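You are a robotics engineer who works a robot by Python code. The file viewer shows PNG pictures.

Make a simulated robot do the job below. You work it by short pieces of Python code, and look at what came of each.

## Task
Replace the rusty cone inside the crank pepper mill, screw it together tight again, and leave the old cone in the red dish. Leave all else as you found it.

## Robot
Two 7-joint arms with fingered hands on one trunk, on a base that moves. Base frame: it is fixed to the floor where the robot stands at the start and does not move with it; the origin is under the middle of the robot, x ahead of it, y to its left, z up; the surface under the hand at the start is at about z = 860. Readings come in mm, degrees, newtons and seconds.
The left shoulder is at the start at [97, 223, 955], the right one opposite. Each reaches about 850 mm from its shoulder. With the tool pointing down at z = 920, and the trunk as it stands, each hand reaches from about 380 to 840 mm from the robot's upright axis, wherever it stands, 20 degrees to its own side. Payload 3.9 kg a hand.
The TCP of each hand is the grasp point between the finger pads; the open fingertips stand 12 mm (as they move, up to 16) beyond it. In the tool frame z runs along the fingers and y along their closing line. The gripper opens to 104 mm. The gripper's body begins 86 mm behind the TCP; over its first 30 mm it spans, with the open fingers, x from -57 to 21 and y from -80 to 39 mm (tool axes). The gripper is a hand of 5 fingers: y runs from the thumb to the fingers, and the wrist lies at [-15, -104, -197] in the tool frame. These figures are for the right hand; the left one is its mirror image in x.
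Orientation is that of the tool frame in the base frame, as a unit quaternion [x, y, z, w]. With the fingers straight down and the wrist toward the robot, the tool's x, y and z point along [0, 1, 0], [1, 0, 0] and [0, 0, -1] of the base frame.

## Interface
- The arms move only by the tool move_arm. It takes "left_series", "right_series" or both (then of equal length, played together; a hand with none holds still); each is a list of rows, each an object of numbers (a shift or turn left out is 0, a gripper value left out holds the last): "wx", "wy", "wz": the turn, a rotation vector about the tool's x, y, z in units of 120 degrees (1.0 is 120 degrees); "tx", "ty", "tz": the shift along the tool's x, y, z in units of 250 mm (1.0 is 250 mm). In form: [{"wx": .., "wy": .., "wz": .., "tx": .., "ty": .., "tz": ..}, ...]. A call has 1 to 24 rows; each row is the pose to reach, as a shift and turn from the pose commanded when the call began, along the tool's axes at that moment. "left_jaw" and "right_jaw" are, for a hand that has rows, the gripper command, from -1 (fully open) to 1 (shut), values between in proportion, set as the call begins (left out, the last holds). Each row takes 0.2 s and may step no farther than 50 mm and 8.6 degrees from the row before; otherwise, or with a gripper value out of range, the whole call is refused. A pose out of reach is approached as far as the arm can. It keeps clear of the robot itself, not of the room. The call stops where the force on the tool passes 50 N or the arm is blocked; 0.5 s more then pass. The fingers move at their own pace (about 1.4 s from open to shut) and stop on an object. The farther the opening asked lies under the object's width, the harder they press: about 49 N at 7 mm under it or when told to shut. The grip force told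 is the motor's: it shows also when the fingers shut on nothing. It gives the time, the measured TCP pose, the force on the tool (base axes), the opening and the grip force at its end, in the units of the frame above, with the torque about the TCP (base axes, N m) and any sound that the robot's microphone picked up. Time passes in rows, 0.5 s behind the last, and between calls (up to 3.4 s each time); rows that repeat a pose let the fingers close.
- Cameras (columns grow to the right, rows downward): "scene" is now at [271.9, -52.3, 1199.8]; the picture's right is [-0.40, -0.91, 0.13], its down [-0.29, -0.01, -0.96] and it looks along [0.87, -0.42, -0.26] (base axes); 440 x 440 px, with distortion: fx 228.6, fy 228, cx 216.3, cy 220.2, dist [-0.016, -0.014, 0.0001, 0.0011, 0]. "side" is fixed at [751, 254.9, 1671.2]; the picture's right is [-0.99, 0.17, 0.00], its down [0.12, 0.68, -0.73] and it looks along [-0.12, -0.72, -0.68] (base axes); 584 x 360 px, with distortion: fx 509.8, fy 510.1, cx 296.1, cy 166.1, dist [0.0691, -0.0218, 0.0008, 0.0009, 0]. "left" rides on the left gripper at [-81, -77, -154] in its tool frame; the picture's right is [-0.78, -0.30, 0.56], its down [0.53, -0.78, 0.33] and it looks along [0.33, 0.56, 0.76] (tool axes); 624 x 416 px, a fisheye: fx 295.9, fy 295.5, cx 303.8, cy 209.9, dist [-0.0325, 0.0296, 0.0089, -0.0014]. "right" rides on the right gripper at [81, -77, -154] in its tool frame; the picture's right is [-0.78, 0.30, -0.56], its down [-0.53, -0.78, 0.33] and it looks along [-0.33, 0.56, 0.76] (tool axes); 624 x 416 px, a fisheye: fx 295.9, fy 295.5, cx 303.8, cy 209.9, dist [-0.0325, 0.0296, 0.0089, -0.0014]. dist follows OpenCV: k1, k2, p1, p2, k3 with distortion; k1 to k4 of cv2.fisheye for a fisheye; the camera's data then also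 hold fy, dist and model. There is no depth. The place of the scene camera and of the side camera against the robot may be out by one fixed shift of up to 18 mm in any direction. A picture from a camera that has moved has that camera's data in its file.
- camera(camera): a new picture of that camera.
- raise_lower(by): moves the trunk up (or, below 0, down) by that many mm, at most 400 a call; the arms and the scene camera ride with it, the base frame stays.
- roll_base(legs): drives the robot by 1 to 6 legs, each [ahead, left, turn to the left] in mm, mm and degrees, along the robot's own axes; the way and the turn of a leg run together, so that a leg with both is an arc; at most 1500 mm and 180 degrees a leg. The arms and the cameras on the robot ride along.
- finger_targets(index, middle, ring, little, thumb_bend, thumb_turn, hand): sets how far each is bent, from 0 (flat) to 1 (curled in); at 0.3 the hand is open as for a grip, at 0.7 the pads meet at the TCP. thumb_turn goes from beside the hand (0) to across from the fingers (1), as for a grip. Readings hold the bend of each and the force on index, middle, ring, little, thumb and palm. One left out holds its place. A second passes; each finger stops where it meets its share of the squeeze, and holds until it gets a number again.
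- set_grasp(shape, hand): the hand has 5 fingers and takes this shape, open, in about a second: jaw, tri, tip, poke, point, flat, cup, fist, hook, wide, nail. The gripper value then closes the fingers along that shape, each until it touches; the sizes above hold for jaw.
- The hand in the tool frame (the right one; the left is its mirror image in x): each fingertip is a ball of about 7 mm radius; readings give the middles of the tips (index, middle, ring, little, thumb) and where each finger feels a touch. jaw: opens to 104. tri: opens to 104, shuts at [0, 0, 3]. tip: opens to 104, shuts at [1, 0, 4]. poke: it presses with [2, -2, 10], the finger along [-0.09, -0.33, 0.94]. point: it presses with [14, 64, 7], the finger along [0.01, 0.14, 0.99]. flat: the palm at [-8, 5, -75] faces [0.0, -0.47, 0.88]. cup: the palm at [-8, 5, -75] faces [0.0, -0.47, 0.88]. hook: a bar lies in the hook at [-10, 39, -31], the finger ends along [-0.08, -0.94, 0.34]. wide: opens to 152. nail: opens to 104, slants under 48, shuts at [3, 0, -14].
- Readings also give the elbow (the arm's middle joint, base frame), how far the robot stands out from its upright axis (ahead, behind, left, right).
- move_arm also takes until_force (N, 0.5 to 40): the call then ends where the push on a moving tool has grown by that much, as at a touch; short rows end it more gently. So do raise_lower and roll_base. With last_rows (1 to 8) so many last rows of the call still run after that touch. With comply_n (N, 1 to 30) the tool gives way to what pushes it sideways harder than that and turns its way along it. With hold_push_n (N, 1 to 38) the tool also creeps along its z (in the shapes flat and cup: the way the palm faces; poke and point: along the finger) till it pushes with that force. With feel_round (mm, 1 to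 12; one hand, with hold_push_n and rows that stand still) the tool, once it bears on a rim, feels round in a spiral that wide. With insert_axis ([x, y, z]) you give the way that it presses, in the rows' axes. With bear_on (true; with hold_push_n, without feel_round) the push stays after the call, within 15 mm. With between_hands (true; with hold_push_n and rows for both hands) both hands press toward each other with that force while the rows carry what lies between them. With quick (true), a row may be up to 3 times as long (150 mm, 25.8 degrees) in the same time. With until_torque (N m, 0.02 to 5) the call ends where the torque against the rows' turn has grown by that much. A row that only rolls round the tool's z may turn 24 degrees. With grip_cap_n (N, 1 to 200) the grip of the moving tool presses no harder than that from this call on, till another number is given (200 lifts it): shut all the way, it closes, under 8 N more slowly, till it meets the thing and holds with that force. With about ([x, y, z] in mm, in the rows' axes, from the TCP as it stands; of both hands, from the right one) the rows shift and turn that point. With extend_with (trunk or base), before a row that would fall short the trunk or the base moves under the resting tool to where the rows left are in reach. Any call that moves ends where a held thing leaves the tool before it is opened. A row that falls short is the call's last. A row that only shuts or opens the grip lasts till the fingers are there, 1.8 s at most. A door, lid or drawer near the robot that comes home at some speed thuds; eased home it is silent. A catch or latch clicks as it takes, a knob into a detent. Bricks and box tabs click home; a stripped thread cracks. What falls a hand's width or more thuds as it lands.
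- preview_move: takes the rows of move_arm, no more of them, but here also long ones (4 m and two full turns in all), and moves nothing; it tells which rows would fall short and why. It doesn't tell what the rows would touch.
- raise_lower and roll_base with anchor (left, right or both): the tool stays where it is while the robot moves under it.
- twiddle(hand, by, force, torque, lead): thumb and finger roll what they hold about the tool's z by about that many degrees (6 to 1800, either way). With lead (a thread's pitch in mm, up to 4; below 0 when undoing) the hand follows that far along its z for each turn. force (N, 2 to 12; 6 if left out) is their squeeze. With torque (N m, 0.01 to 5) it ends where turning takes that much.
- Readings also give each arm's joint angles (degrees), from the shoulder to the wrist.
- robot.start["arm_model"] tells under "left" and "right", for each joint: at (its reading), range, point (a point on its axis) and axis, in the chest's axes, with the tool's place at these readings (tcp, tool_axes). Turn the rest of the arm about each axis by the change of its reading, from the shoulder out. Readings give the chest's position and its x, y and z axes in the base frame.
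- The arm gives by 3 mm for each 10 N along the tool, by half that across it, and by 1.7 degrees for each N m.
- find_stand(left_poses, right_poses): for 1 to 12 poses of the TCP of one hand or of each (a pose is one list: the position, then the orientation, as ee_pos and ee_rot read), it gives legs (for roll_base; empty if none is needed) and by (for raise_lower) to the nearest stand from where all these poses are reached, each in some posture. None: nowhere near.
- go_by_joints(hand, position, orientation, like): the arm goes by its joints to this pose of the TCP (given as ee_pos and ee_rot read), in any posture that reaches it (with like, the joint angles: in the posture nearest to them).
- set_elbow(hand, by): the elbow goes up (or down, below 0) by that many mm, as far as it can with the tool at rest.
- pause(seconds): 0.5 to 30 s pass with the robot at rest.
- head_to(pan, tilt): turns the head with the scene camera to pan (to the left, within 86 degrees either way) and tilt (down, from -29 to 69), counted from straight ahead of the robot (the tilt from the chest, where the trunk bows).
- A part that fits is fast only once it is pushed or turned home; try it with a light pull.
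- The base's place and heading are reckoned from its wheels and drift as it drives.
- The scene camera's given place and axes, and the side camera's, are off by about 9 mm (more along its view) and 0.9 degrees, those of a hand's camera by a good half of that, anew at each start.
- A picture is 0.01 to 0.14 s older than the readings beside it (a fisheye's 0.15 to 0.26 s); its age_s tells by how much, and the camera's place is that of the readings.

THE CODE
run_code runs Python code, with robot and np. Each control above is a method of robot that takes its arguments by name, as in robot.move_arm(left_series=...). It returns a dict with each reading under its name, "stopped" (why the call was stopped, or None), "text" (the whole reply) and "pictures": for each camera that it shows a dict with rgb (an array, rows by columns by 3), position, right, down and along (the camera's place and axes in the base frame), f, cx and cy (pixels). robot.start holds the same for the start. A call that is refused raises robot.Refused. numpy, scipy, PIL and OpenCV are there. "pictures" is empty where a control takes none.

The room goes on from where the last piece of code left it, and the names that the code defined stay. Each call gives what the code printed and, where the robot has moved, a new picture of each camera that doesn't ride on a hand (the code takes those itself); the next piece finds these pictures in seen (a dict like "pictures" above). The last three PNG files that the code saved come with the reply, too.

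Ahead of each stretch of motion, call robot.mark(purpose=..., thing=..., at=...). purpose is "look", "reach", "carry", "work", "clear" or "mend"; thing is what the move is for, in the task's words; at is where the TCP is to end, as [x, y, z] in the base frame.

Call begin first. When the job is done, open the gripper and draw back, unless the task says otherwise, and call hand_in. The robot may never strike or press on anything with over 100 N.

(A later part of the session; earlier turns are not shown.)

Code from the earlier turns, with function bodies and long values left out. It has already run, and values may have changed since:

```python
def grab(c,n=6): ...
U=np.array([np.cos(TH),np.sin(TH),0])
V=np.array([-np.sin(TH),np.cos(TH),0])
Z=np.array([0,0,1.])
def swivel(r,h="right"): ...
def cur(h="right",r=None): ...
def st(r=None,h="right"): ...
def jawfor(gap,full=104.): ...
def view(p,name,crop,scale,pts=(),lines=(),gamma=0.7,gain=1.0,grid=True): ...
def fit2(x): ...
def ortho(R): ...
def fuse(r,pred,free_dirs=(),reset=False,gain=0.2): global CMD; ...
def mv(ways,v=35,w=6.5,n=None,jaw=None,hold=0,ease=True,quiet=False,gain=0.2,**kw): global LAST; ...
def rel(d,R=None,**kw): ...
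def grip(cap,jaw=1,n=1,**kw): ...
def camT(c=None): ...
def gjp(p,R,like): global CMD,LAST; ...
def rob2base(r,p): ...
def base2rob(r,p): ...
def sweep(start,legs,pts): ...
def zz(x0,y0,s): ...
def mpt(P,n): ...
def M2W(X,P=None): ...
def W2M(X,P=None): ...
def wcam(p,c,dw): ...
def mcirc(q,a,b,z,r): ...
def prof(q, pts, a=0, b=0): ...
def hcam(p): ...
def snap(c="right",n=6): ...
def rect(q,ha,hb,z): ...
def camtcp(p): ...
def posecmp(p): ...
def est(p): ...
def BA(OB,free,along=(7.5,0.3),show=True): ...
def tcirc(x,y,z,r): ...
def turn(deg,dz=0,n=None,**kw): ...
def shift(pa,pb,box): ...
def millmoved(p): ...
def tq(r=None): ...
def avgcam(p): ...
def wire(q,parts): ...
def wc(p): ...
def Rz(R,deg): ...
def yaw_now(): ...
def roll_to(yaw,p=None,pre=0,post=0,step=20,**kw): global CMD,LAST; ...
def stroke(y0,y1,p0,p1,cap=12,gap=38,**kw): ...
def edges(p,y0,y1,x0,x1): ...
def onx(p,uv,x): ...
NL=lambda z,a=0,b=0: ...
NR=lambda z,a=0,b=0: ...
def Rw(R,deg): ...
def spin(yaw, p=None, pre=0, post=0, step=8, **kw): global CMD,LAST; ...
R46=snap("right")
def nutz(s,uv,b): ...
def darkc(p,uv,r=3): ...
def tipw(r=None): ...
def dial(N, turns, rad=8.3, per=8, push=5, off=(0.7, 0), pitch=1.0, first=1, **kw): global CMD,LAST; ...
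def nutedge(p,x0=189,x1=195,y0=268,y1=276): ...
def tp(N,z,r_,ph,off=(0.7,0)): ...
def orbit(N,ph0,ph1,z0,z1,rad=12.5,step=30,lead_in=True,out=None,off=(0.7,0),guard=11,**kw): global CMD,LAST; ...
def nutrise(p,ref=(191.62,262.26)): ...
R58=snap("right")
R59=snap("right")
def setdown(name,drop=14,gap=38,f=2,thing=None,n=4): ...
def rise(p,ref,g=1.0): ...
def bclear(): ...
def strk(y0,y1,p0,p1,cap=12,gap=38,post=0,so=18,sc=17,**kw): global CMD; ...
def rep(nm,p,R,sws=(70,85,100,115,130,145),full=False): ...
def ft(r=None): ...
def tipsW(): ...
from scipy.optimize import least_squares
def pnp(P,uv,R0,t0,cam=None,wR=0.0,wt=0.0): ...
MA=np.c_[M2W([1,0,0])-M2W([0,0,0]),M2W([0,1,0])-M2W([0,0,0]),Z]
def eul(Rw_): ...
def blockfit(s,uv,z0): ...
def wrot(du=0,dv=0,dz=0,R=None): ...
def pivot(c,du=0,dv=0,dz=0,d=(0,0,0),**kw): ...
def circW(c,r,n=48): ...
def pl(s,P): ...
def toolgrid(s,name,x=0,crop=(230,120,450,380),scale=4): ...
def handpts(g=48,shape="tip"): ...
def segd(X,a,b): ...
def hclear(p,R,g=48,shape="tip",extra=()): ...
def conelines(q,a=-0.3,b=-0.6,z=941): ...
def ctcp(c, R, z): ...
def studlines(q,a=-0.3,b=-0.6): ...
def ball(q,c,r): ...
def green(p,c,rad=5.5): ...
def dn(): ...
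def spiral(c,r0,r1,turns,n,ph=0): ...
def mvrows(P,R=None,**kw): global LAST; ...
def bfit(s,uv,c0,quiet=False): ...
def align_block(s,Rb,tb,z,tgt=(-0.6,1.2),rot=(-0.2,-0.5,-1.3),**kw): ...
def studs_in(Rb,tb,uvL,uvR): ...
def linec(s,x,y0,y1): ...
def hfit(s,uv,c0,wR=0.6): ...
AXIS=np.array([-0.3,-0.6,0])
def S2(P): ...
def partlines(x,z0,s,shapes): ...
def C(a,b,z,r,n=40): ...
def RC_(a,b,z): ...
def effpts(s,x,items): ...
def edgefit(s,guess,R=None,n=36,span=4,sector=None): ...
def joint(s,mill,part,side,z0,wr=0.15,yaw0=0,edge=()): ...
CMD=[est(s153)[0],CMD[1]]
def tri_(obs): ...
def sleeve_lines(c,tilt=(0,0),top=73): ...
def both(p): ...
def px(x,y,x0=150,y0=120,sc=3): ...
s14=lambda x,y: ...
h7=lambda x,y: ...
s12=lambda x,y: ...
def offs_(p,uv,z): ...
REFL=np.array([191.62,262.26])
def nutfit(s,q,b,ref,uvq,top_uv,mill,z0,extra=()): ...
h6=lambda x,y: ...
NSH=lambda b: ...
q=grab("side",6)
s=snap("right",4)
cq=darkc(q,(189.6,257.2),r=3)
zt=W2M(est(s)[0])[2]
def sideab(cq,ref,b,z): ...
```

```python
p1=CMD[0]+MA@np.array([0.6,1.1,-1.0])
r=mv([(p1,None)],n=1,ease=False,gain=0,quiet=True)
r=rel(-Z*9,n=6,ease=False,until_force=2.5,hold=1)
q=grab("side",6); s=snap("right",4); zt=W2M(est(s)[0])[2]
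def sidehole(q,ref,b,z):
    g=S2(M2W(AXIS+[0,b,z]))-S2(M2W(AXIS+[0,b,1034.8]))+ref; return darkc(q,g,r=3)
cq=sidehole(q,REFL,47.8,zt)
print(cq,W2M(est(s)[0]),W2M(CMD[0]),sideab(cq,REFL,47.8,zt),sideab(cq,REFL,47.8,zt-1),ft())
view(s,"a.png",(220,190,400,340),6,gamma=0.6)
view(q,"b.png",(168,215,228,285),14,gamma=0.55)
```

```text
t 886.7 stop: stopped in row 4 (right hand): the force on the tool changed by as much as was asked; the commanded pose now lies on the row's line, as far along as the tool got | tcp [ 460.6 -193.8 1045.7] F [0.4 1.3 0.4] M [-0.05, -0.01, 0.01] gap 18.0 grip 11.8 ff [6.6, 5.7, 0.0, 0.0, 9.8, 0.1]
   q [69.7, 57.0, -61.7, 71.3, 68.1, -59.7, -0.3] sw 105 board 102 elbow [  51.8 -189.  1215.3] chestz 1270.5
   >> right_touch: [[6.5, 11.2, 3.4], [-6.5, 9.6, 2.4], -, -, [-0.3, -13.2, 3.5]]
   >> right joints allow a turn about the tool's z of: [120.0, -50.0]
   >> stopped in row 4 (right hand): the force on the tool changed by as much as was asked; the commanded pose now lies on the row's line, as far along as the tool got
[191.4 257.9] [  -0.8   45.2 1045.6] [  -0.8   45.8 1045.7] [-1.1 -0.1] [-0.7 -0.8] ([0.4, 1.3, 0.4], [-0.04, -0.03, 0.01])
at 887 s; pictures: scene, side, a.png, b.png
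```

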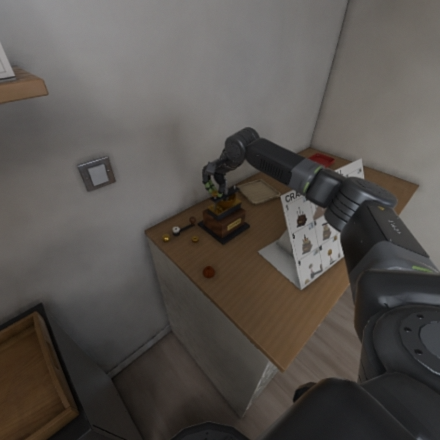

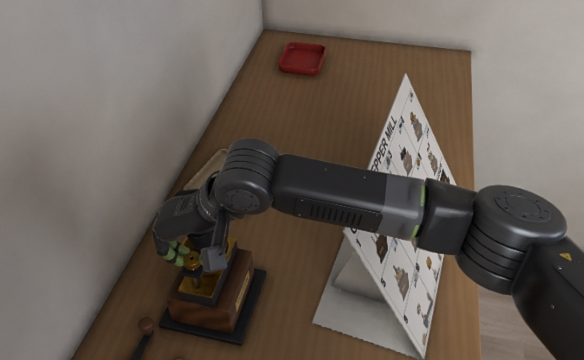

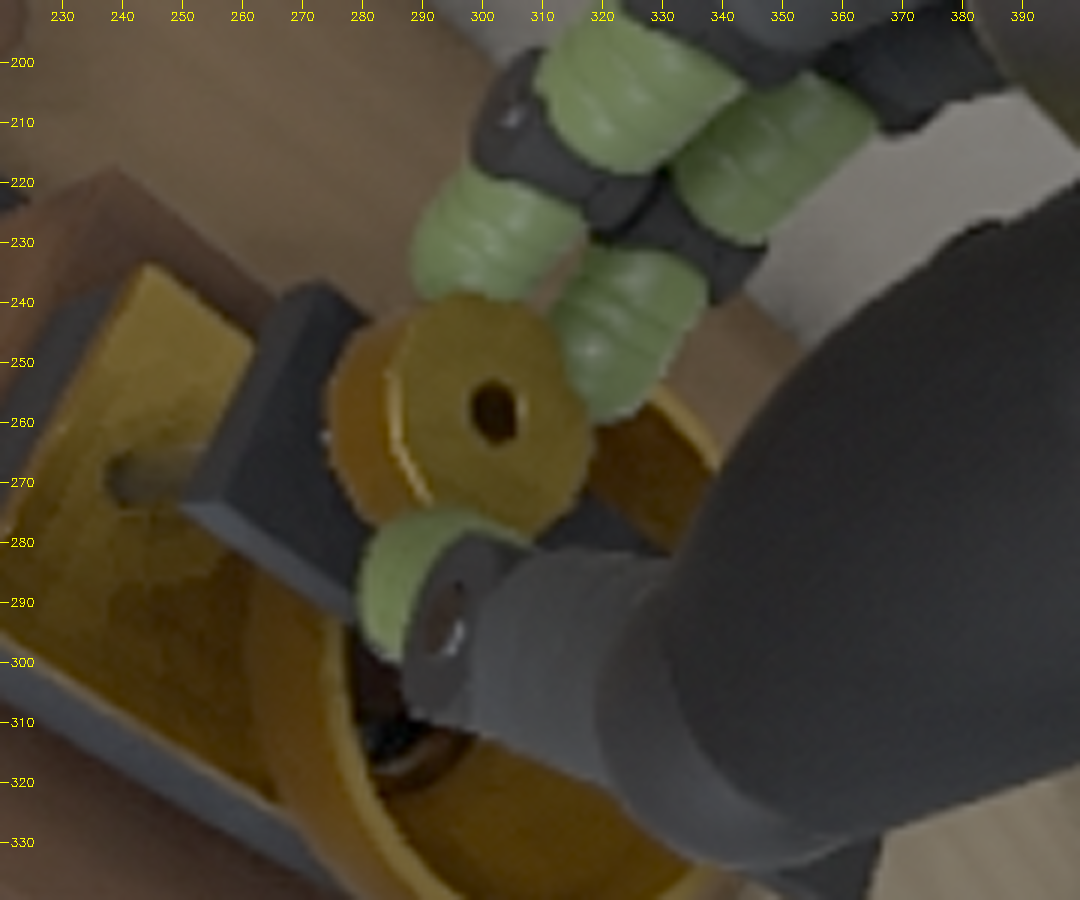

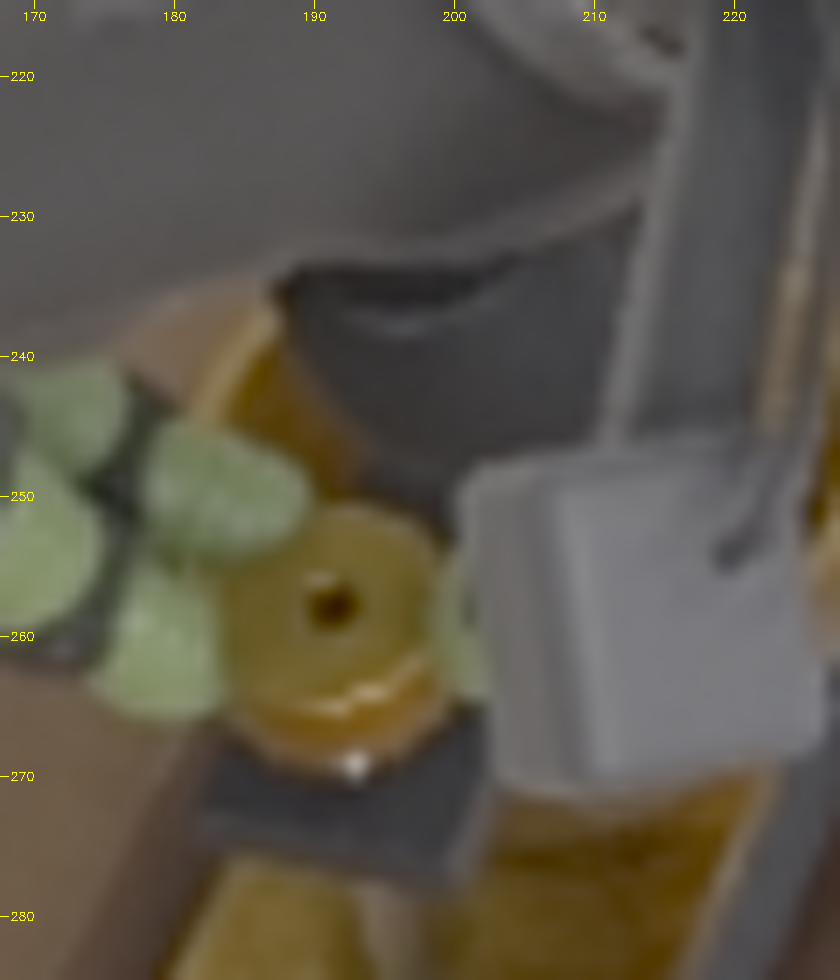

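```python
c=CMD[0].copy()
P=[c+MA@np.array(d) for d in [(0.4,0.1,0),(0.8,0.2,0),(1.2,0.3,0),(1.6,0.4,0),(1.6,0.4,0),(1.4,0.4,0),(1.4,0.4,0)]]
r=mvrows(P,hold_push_n=2.0,insert_axis=dn())
q=grab("side",6); s=snap("right",4); zt=W2M(est(s)[0])[2]; cq=sidehole(q,REFL,47.8,zt)
print(cq,W2M(est(s)[0]),W2M(CMD[0]),sideab(cq,REFL,47.8,zt),sideab(cq,REFL,47.8,zt-1),ft())
view(s,"a.png",(220,190,400,340),6,gamma=0.6)
view(q,"b.png",(168,215,228,285),14,gamma=0.55)
```

```text
t 888.4 stop: None | tcp [ 461.8 -191.8 1043.6] F [1.1 1.1 0.1] M [0.0, -0.02, 0.02] gap 17.9 grip 12.3 ff [6.4, 5.7, 0.0, 0.0, 10.2, 0.1]
   q [69.7, 56.8, -61.7, 71.1, 68.0, -59.6, -0.4] sw 105 board 102 elbow [  56.1 -188.3 1210.5] chestz 1270.5
   >> right_touch: [[6.0, 12.2, 4.5], [-6.1, 9.8, 3.7], -, -, [-0.4, -12.9, 3.3]]
   >> right joints allow a turn about the tool's z of: [120.0, -50.0]
[190.8 258.5] [   0.7   46.  1043.7] [   0.6   46.2 1043.6] [ 0.1 -0.2] [ 0.5 -0.9] ([1.1, 1.1, 0.1], [0.01, -0.02, 0.02])
at 888 s; pictures: scene, side, a.png, b.png
```

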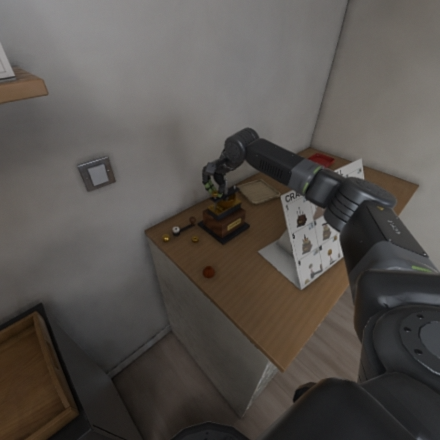

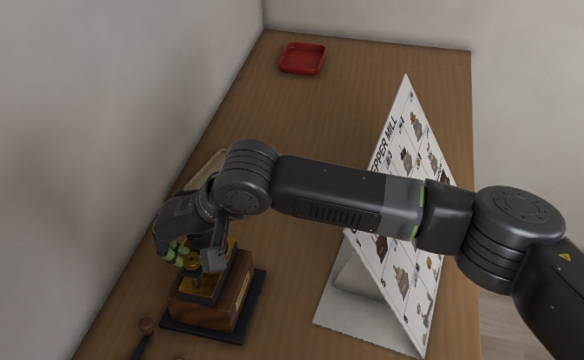

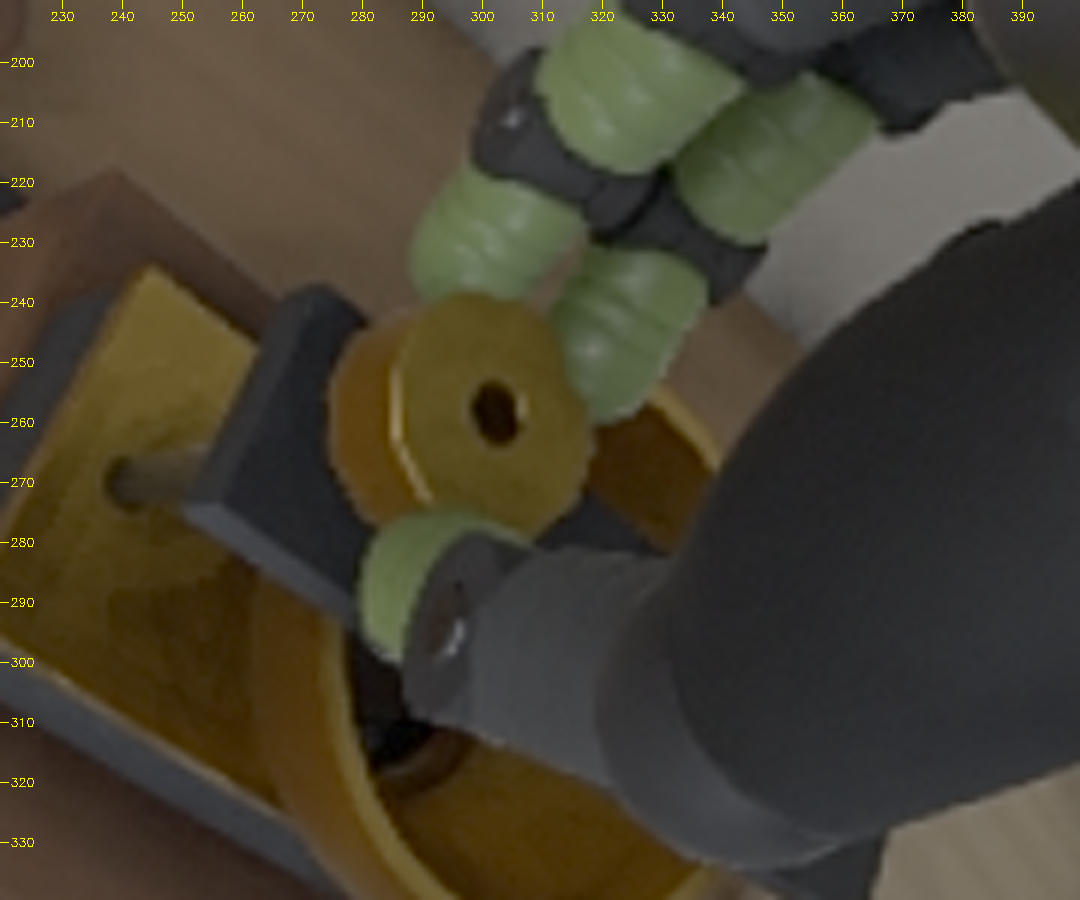

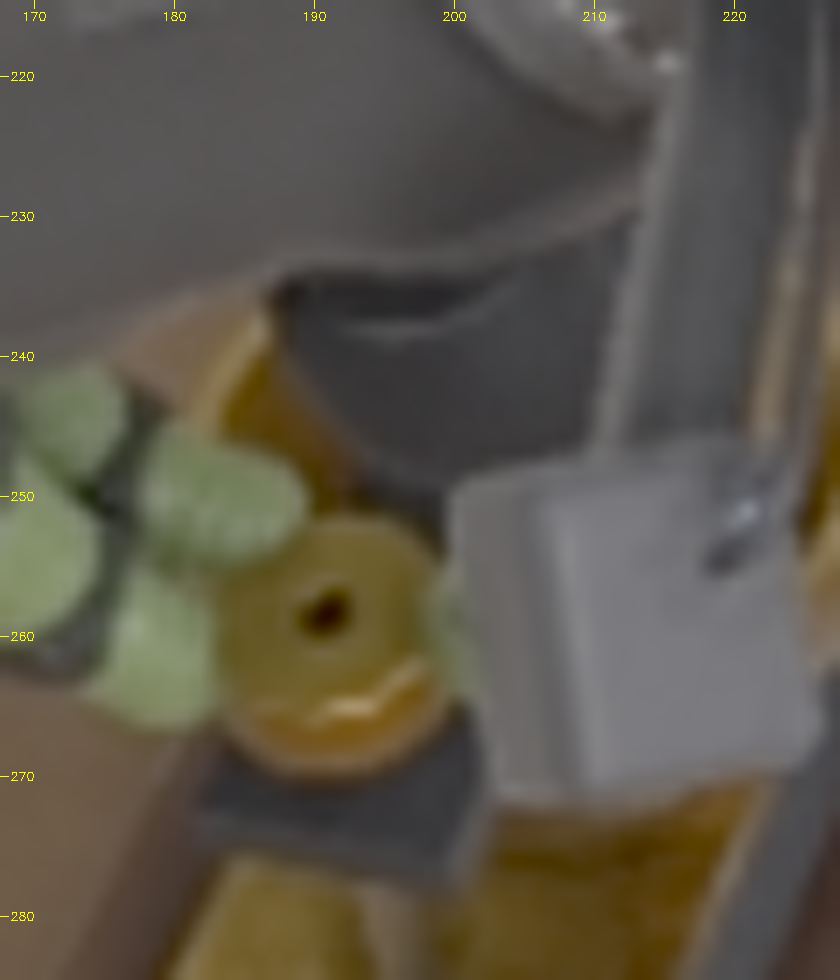

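```python
r=rel(MA@np.array([0.2,0.5,-1.5]),n=1,ease=False,quiet=True)
r=rel(-Z*5,n=5,ease=False,until_force=2.5,hold=1)
q=grab("side",6); s=snap("right",4); zt=W2M(est(s)[0])[2]; cq=sidehole(q,REFL,47.8,zt)
print(cq,W2M(est(s)[0]),W2M(CMD[0]),sideab(cq,REFL,47.8,zt),sideab(cq,REFL,47.8,zt-1),ft(),(REFL[1]-cq[1])/0.407)
view(s,"a.png",(220,190,400,340),6,gamma=0.6)
view(q,"b.png",(168,215,228,285),14,gamma=0.55)
```

```text
t 890.3 stop: stopped in row 6 (right hand): the force on the tool changed by as much as was asked; the commanded pose now lies on the row's line, as far along as the tool got | tcp [ 461.4 -194.1 1039.2] F [ 0.9 -1.4 -0.5] M [0.0, 0.0, -0.02] gap 17.3 grip 12.6 ff [6.5, 6.1, 0.1, 0.1, 9.8, 0.1]
   q [69.0, 56.7, -61.7, 70.9, 67.8, -58.9, -0.3] sw 105 board 98 elbow [  53.6 -184.7 1212. ] chestz 1270.6
   >> right_touch: [[6.2, 12.5, 3.8], [-5.5, 9.9, 3.3], -, -, [-0.8, -13.3, 2.5]]
   >> right joints allow a turn about the tool's z of: [120.0, -50.0]
   >> stopped in row 6 (right hand): the force on the tool changed by as much as was asked; the commanded pose now lies on the row's line, as far along as the tool got
[191.1 260.5] [   0.4   45.3 1038.7] [   0.8   46.7 1039.2] [ 0.3 -0.2] [ 0.7 -0.9] ([0.9, -1.4, -0.5], [0.0, 0.0, -0.02]) 4.20597894991703
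at 890 s; pictures: scene, side, a.png, b.png
```

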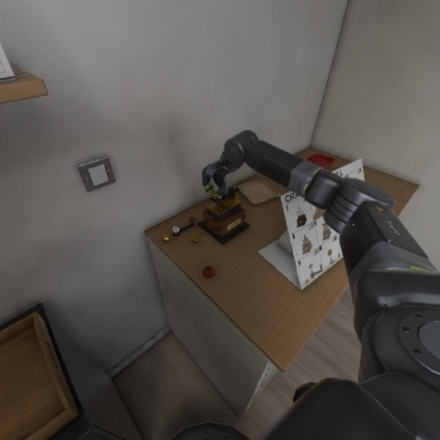

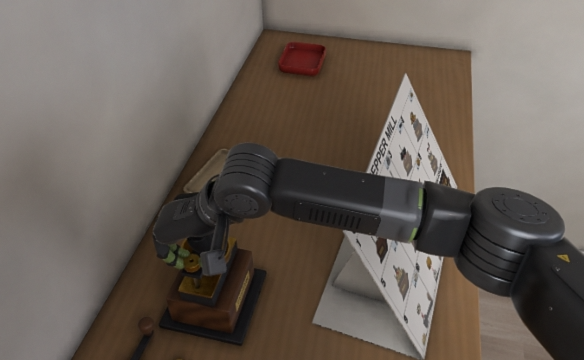

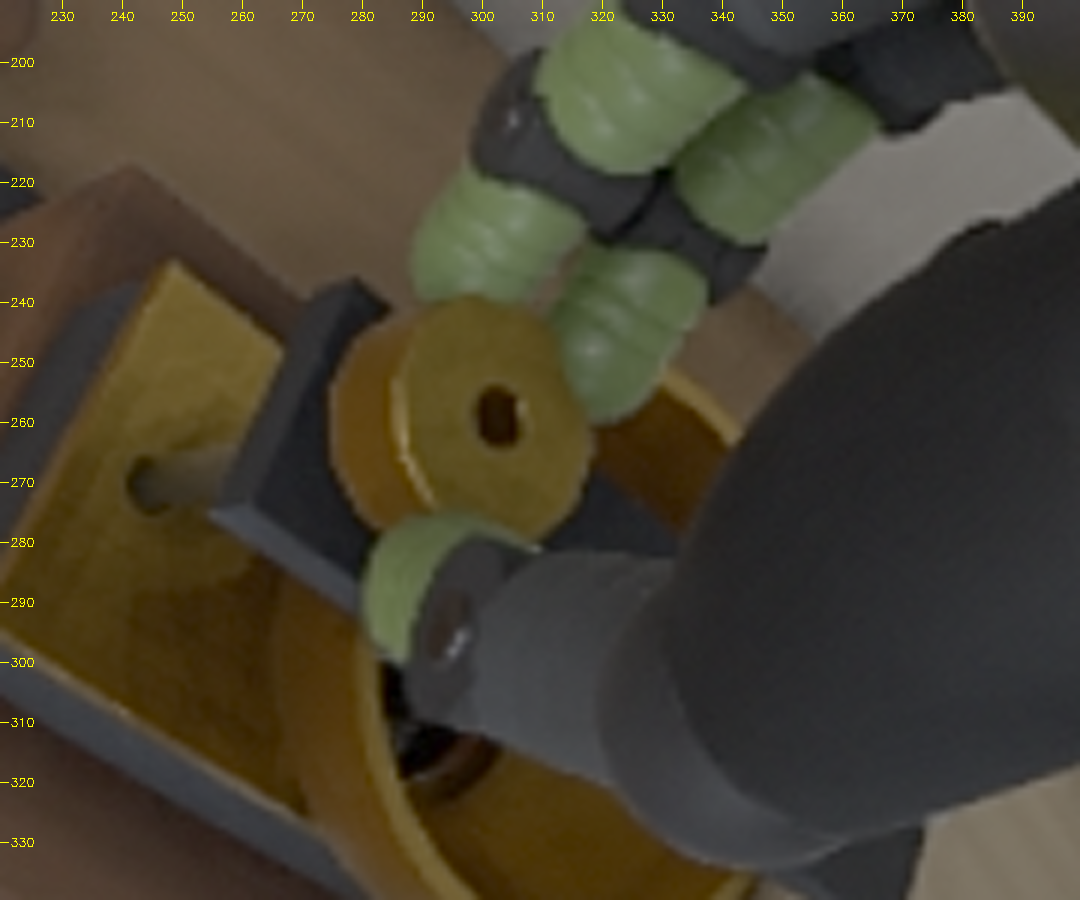

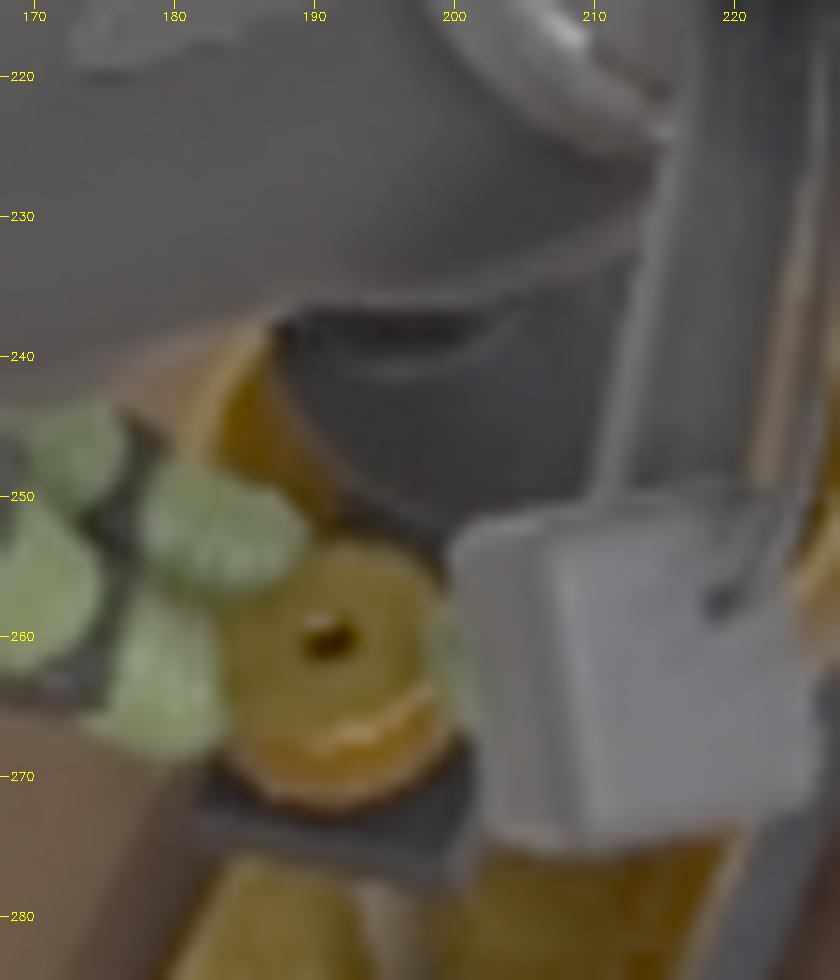

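```python
robot.mark(purpose="work",thing="left thumb nut",at=NL(1035).tolist())
p1=CMD[0]+MA@np.array([-1.6,-0.3,0])
r=spin(-50,p1,step=8,hold_push_n=2.5,insert_axis=dn()); tq(); st()
CMD[0][2]=cur()[0][2]
q=grab("side",6); s=snap("right",4); zt=W2M(est(s)[0])[2]; cq=sidehole(q,REFL,47.8,zt)
print(cq,W2M(est(s)[0]),W2M(CMD[0]),ft(),(REFL[1]-cq[1])/0.407)
view(s,"a.png",(220,190,400,340),6,gamma=0.6)
view(q,"b.png",(168,215,228,285),14,gamma=0.55)
```

```text
Mz 0.01 F [1.8, -2.2, 2.7] gap 17.0 grip 12.3 [8.2, 5.7] 10.4 tips x [8.4, -9.3, -0.2] None []
t 892.3 stop: None | tcp [ 459.8 -191.9 1037.9] F [ 1.8 -2.2  2.7] M [-0.01, -0.04, 0.01] gap 17.0 grip 12.3 ff [8.2, 5.7, 0.0, 0.0, 10.4, 0.0]
   q [71.7, 45.9, -63.8, 69.3, 37.3, -85.7, 59.7] sw 108 board 122 elbow [ 102.2 -153.7 1203.9] chestz 1270.6
   >> right_touch: [[5.6, 11.8, 4.7], [-5.8, 9.8, 3.5], -, -, [-0.4, -12.8, 3.5]]
   >> right joints allow a turn about the tool's z of: [60.0, -90.0]
[187. 261.] [  -1.1   46.5 1037.4] [  -0.8   46.4 1037.9] ([1.8, -2.2, 2.7], [0.01, -0.04, 0.01]) 3.054451679408483
at 892 s; pictures: scene, side, a.png, b.png
```

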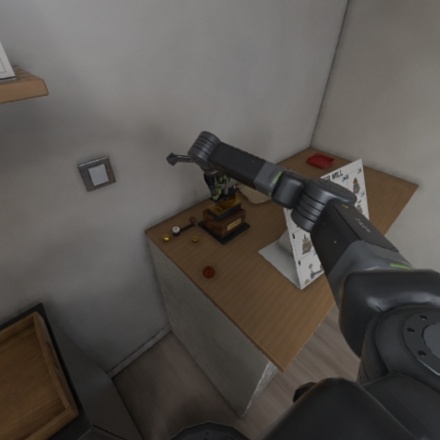

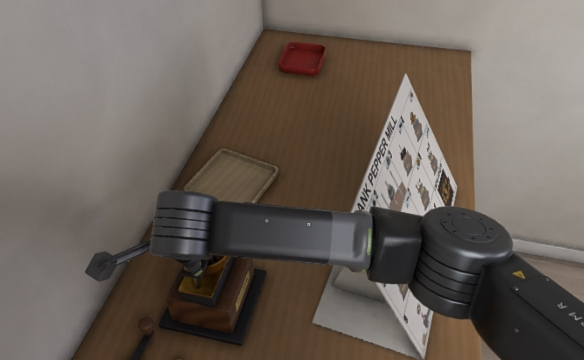

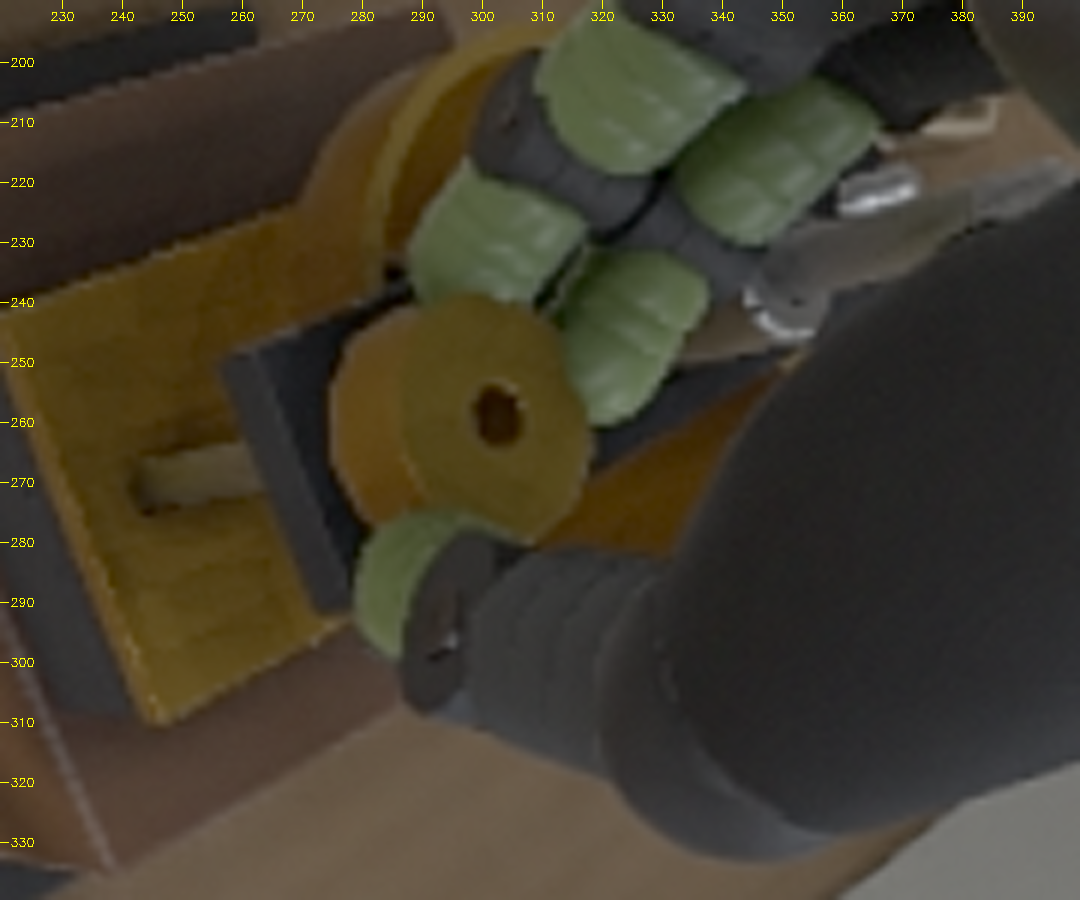

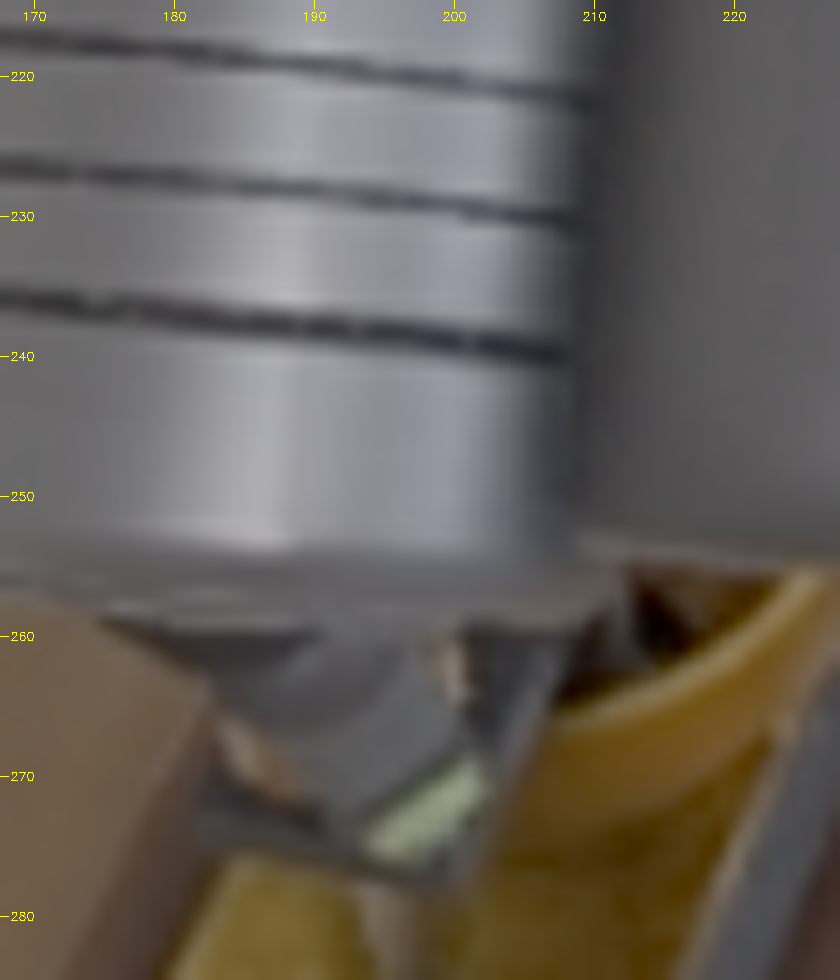

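```python
def back(y0,p0,gap=38,so=18):
    r=spin(y0,p0,pre=2,step=so,post=0,right_jaw=jawfor(gap)); assert r["stopped"] is None and "out of reach" not in r["text"],r["text"]
    e=cur()[0]-CMD[0]; e[2]=0; CMD[0]=CMD[0]+0.2*e
    return r
def fwd(y1,p1,cap=12,sc=17,pre=3,**kw):
    r=spin(y1,p1,pre=pre,step=sc,right_jaw=1.,grip_cap_n=cap,**kw)
    if "hold_push_n" in kw: CMD[0][2]=cur()[0][2]
    print("t",r["time"],W2M(cur()[0]),"yaw %.0f sw %.0f brd %.0f"%(yaw_now(),swivel(r),bclear()),end=""); tq(); return r
def nutrise_(ref,b,g):
    q=grab("side",6); cq=sidehole(q,ref,b,1034.8+g); return q,cq,round((ref[1]-cq[1])/0.407,2)
zz=1038.0
for i in range(2):
    r=back(46,NL(zz,-0.2,-0.3)); q,cq,ri=nutrise_(REFL,47.8,4); print("open",W2M(cur()[0]),max(r["right_finger forces"]),"brd %.0f"%bclear(),cq,ri)
    r=fwd(-50,NL(zz-0.3,-0.2,-0.3),sc=8,pre=4,hold_push_n=2.0,insert_axis=dn()); assert r["stopped"] is None
    zz-=0.27
r=back(46,NL(zz,-0.2,-0.3)); q,cq,ri=nutrise_(REFL,47.8,4); print("open",W2M(cur()[0]),max(r["right_finger forces"]),"brd %.0f"%bclear(),cq,ri)
s=snap("right",4)
view(s,"a.png",(220,190,400,340),6,gamma=0.6)
view(q,"b.png",(168,215,228,285),14,gamma=0.55)
```

```text
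open [  -1.3   47.2 1037.3] 0.1 brd 88 [191.2 260.6] 4.13
t 900.7 [   0.3   47.4 1035.7] yaw -50 sw 110 brd 121   Mz 0.0 F [2.0, 0.2, 1.3] gap 18.0 grip 11.9 [7.4, 5.1] 10.5 tips x [9.7, -8.1, -0.3] None []
open [   0.3   46.9 1035.8] 0.0 brd 84 [191.1 260.7] 3.88
t 909.1 [  -0.    47.4 1035.6] yaw -50 sw 112 brd 119   Mz 0.03 F [0.7, -2.1, 1.4] gap 15.7 grip 12.0 [9.0, 6.3] 11.4 tips x [9.1, -9.0, 1.7] None []
open [  -1.1   46.8 1037.5] 0.1 brd 85 [191.2 260.8] 3.64
at 913 s; pictures: scene, side, a.png, b.png
```

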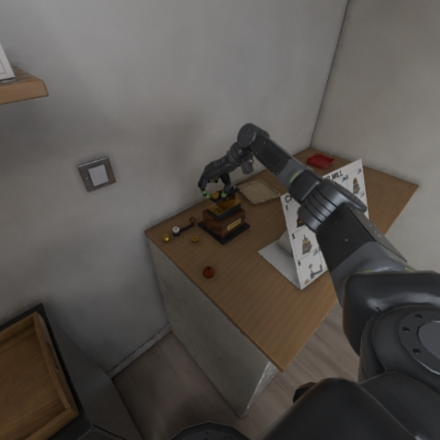

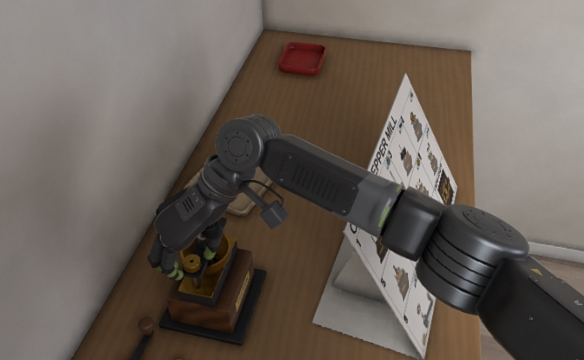

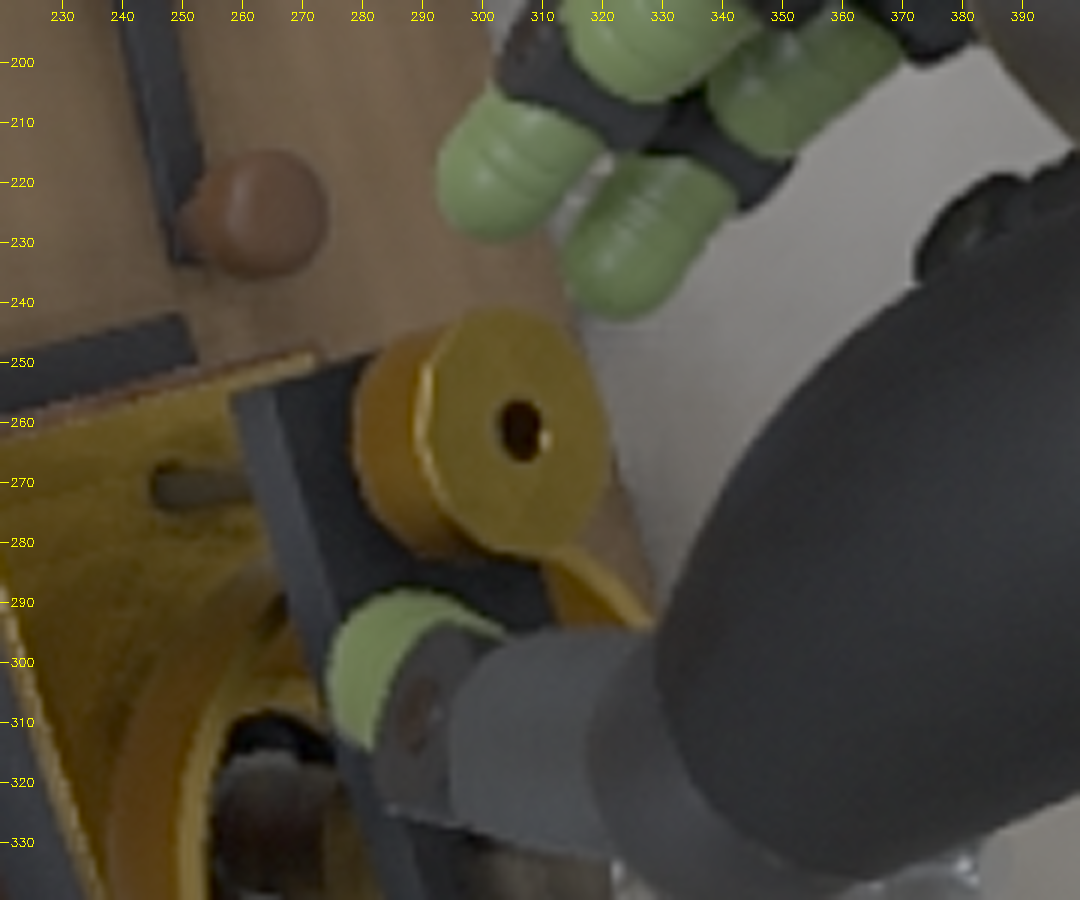

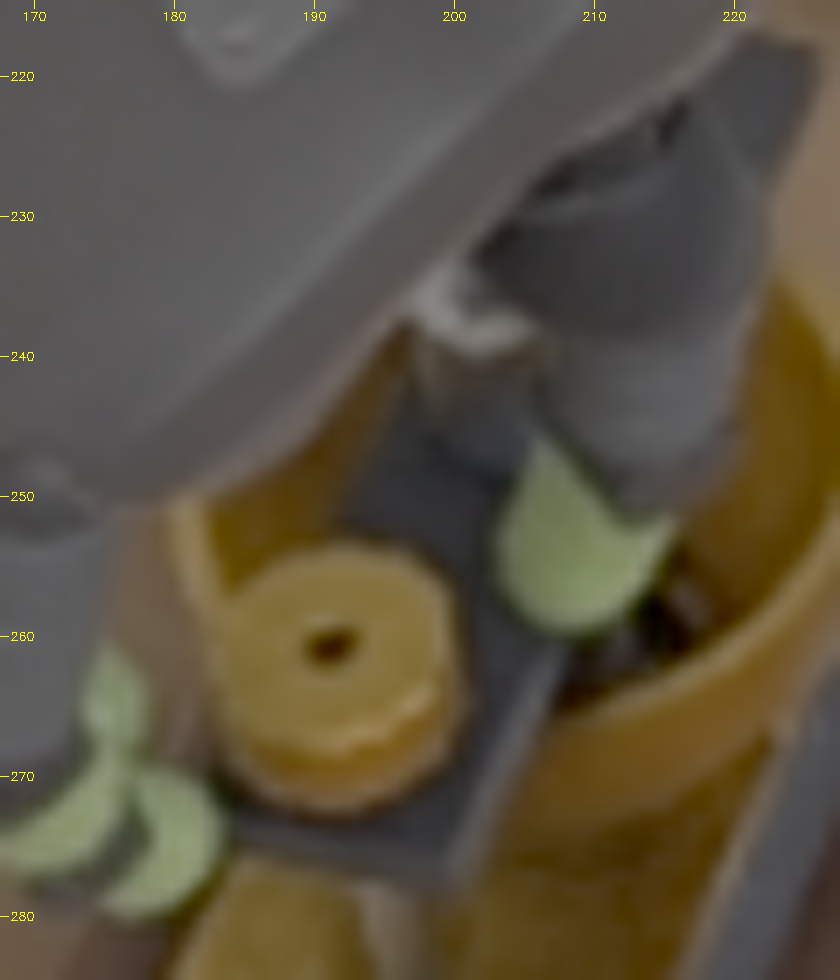

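```python
for i in range(12):
    r=fwd(-50,NL(zz-0.3,-0.2,-0.3)); 
    if r["stopped"] or abs(r["right_wrist_torque"][2])>0.09: break
    zz=max(1034.6,zz-0.27)
    r=back(46,NL(zz,-0.2,-0.3)); q,cq,ri=nutrise_(REFL,47.8,ri-0.25); print("   open",W2M(cur()[0]),max(r["right_finger forces"]),"brd %.0f"%bclear(),cq,ri)
    if bclear()<66 or ri<0.7: break
s=snap("right",4)
view(s,"a.png",(220,190,400,340),6,gamma=0.6)
view(q,"b.png",(168,215,228,285),14,gamma=0.55)
```

```text
t 915.9 [   0.3   48.3 1037.3] yaw -50 sw 110 brd 120   Mz 0.0 F [1.2, 0.5, 0.4] gap 19.9 grip 11.7 [5.8, 5.6] 10.3 tips x [9.5, -9.0, -0.9] None []
   open [  -0.2   48.9 1035.7] 0.1 brd 85 [191.2 260.8] 3.5
t 922.1 [   1.1   48.2 1035.1] yaw -50 sw 109 brd 120   Mz -0.03 F [2.1, -0.3, -0.2] gap 18.3 grip 11.4 [6.4, 6.4] 9.4 tips x [9.7, -8.7, -0.1] None []
   open [   1.2   48.4 1036.3] 0.1 brd 86 [191.2 260.9] 3.39
t 927.9 [   1.4   47.9 1036. ] yaw -50 sw 108 brd 121   Mz 0.05 F [2.5, -1.4, -0.6] gap 18.8 grip 11.8 [6.8, 5.3] 9.0 tips x [9.1, -9.5, 1.2] None []
   open [   0.5   47.3 1036.4] 0.1 brd 87 [191.2 261. ] 3.18
t 935.0 [   0.4   45.3 1035.1] yaw -50 sw 106 brd 122   Mz 0.03 F [1.9, 1.7, 2.2] gap 16.0 grip 12.2 [8.1, 5.3] 11.6 tips x [9.3, -8.6, 0.3] None []
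   open [  -1.3   47.3 1034.6] 0.1 brd 86 [191.2 261. ] 3.12
t 941.4 [   0.3   47.4 1034.1] yaw -50 sw 105 brd 122   Mz 0.02 F [1.8, 0.0, -0.7] gap 17.7 grip 8.5 [5.7, 4.7] 7.1 tips x [9.4, -7.9, 0.7] None []
   open [   1.2   47.8 1033.6] 0.1 brd 86 [191.4 261.1] 2.79
t 947.8 [   0.    47.3 1033.9] yaw -50 sw 105 brd 124   Mz 0.02 F [3.7, -1.2, -0.1] gap 17.3 grip 12.1 [8.1, 5.7] 9.6 tips x [9.3, -8.8, -1.0] None []
   open [  -0.6   47.5 1034.4] 0.1 brd 87 [191.5 261.1] 2.76
t 954.0 [   0.2   46.9 1034.3] yaw -50 sw 103 brd 126   Mz 0.04 F [4.9, -0.2, -1.3] gap 15.9 grip 12.2 [9.8, 4.5] 10.1 tips x [9.3, -9.3, 1.0] None []
   open [  -0.7   47.4 1033.5] 0.1 brd 87 [191.4 261.2] 2.64
t 960.7 [   1.3   47.6 1032.6] yaw -50 sw 102 brd 125   Mz -0.02 F [0.0, 3.0, 0.1] gap 18.4 grip 12.3 [5.9, 4.6] 11.9 tips x [9.1, -10.2, -1.1] None []
   open [   3.    47.8 1032. ] 0.1 brd 89 [191.4 261.5] 1.82
t 966.9 [  -0.1   47.4 1032.1] yaw -50 sw 101 brd 128   Mz 0.01 F [-0.4, 2.1, 0.0] gap 19.3 grip 11.6 [5.6, 4.8] 11.3 tips x [9.1, -9.6, -0.7] None []
   open [  -0.5   49.  1031.9] 0.1 brd 90 [191.4 261.6] 1.54
t 972.9 [  -1.4   49.4 1032.1] yaw -50 sw 99 brd 128   Mz 0.02 F [1.5, 2.9, 0.6] gap 18.6 grip 11.7 [6.6, 4.3] 10.3 tips x [9.0, -8.8, -0.3] None []
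   open [  -2.8   45.1 1032.2] 0.1 brd 91 [191.4 261.7] 1.26
t 979.6 [  -1.3   48.5 1032.6] yaw -50 sw 98 brd 130   Mz 0.02 F [-1.3, 0.4, -0.7] gap 19.0 grip 12.2 [5.5, 5.2] 11.2 tips x [8.9, -8.1, 0.1] None []
   open [  -1.9   47.8 1032.1] 0.1 brd 93 [191.4 261.7] 1.29
t 985.7 [   0.6   45.7 1032.9] yaw -50 sw 96 brd 131   Mz -0.02 F [0.2, 2.5, 0.8] gap 19.2 grip 11.8 [5.9, 5.1] 11.2 tips x [8.1, -9.3, 0.1] None []
   open [   0.4   47.6 1032.2] 0.1 brd 92 [191.4 261.8] 1.13
at 989 s; pictures: scene, side, a.png, b.png
```

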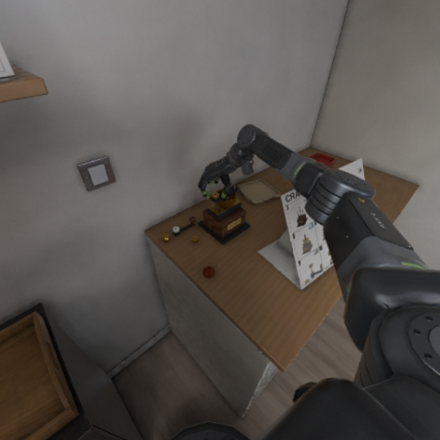

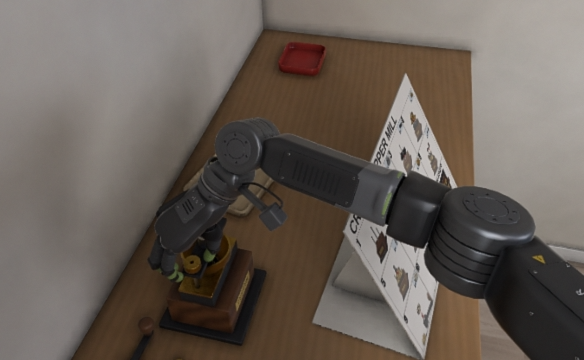

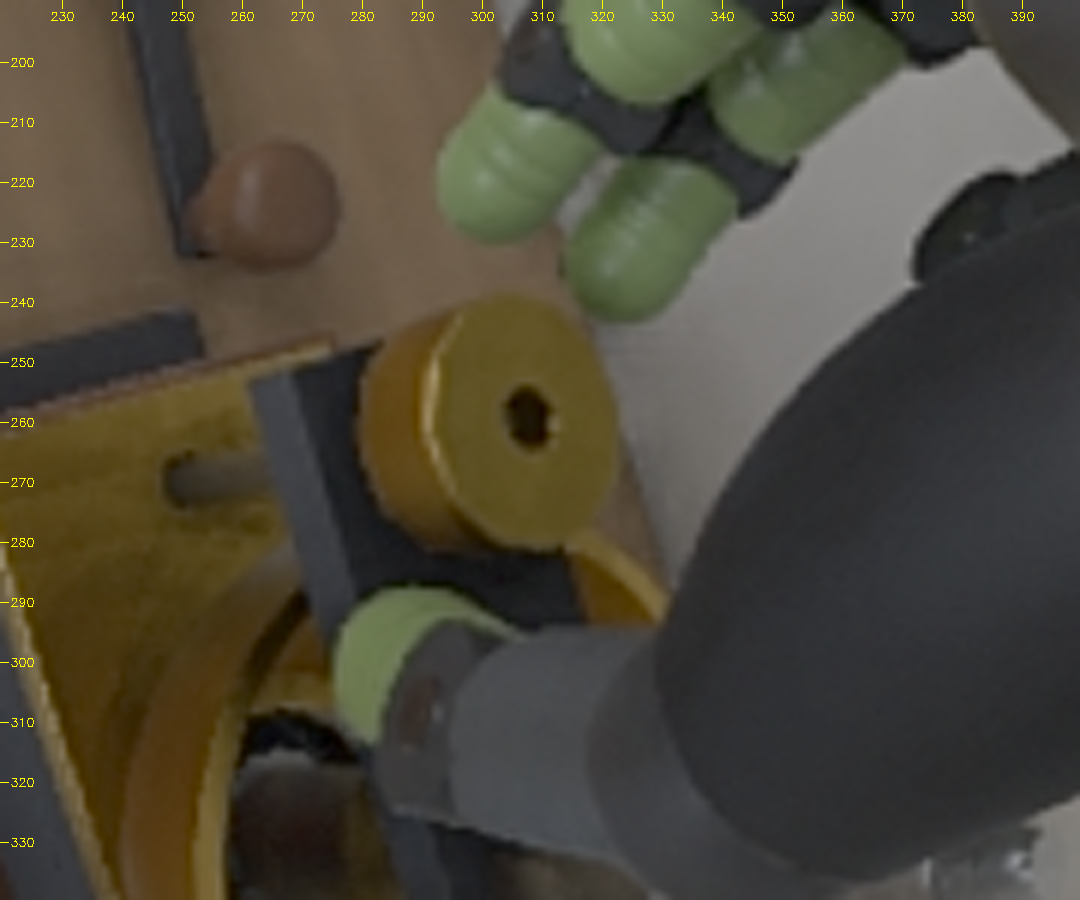

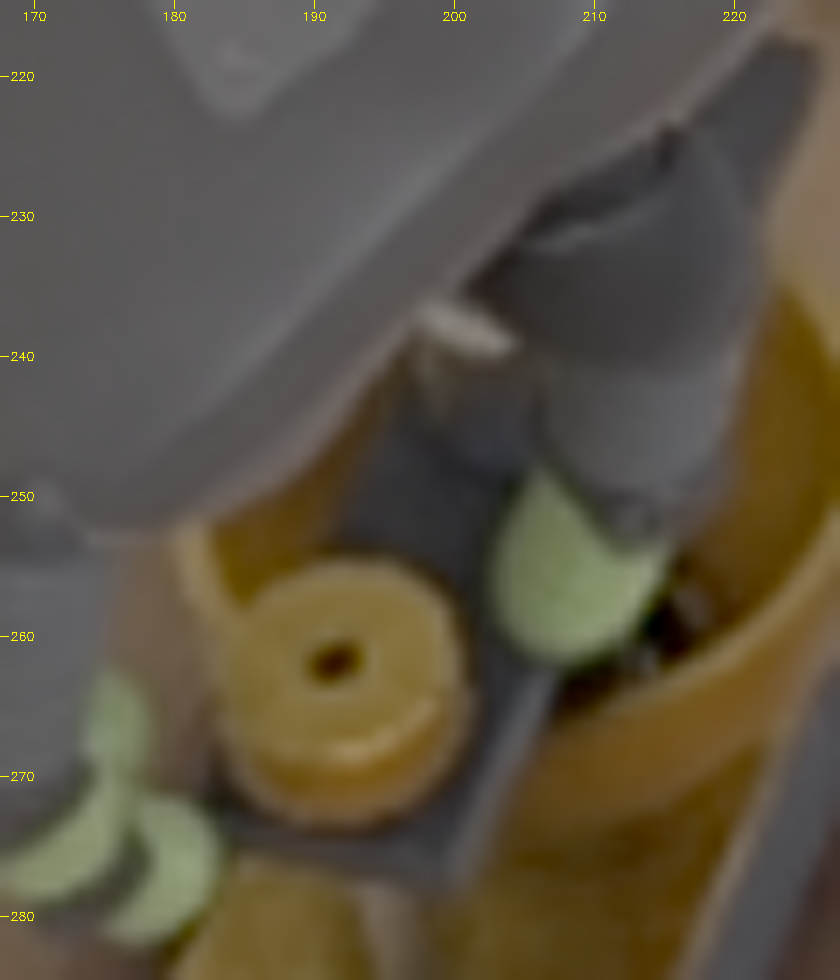

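```python
def syncz(k=0.6):
    p=snap("right",1); z=est(p)[0][2]; CMD[0][2]+=k*(z-CMD[0][2]); return z
syncz(1.0); zz=1035.2
r=mv([(NL(zz,-0.2,-0.3),None)],n=1,ease=False,gain=0,quiet=True)
for i in range(4):
    r=fwd(-50,NL(zz-0.3,-0.2,-0.3)); 
    if r["stopped"] or abs(r["right_wrist_torque"][2])>0.075: break
    syncz(0.4); zz=max(1034.6,zz-0.27)
    r=back(46,NL(zz,-0.2,-0.3)); q,cq,ri=nutrise_(REFL,47.8,ri-0.25); print("   open",W2M(cur()[0]),max(r["right_finger forces"]),"brd %.0f"%bclear(),cq,ri)
    if bclear()<66 or ri<0.2: break
s=snap("right",4)
view(s,"a.png",(220,190,400,340),6,gamma=0.6)
view(q,"b.png",(168,215,228,285),14,gamma=0.55)
```

```text
t 993.1 [   0.2   47.4 1035.8] yaw -50 sw 95 brd 134   Mz 0.03 F [-0.2, 0.7, -1.1] gap 19.2 grip 12.0 [6.0, 4.7] 9.7 tips x [8.8, -9.1, -0.8] None []
   open [   1.5   48.7 1038.2] 0.1 brd 96 [191.6 262. ] 0.65
t 999.1 [  -0.1   46.8 1035.4] yaw -50 sw 94 brd 136   Mz 0.05 F [2.7, -0.0, -0.3] gap 19.2 grip 10.3 [5.7, 4.2] 6.3 tips x [8.5, -9.4, 0.4] None []
   open [   0.5   47.7 1035.4] 0.1 brd 97 [191.5 262. ] 0.66
t 1005.5 [   1.8   47.4 1036.1] yaw -50 sw 92 brd 137   Mz 0.12 F [4.4, 0.5, 0.2] gap 16.3 grip 12.4 [9.7, 5.0] 10.4 tips x [10.0, -8.5, -1.8] None []
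at 1006 s; pictures: scene, side, a.png, b.png
```

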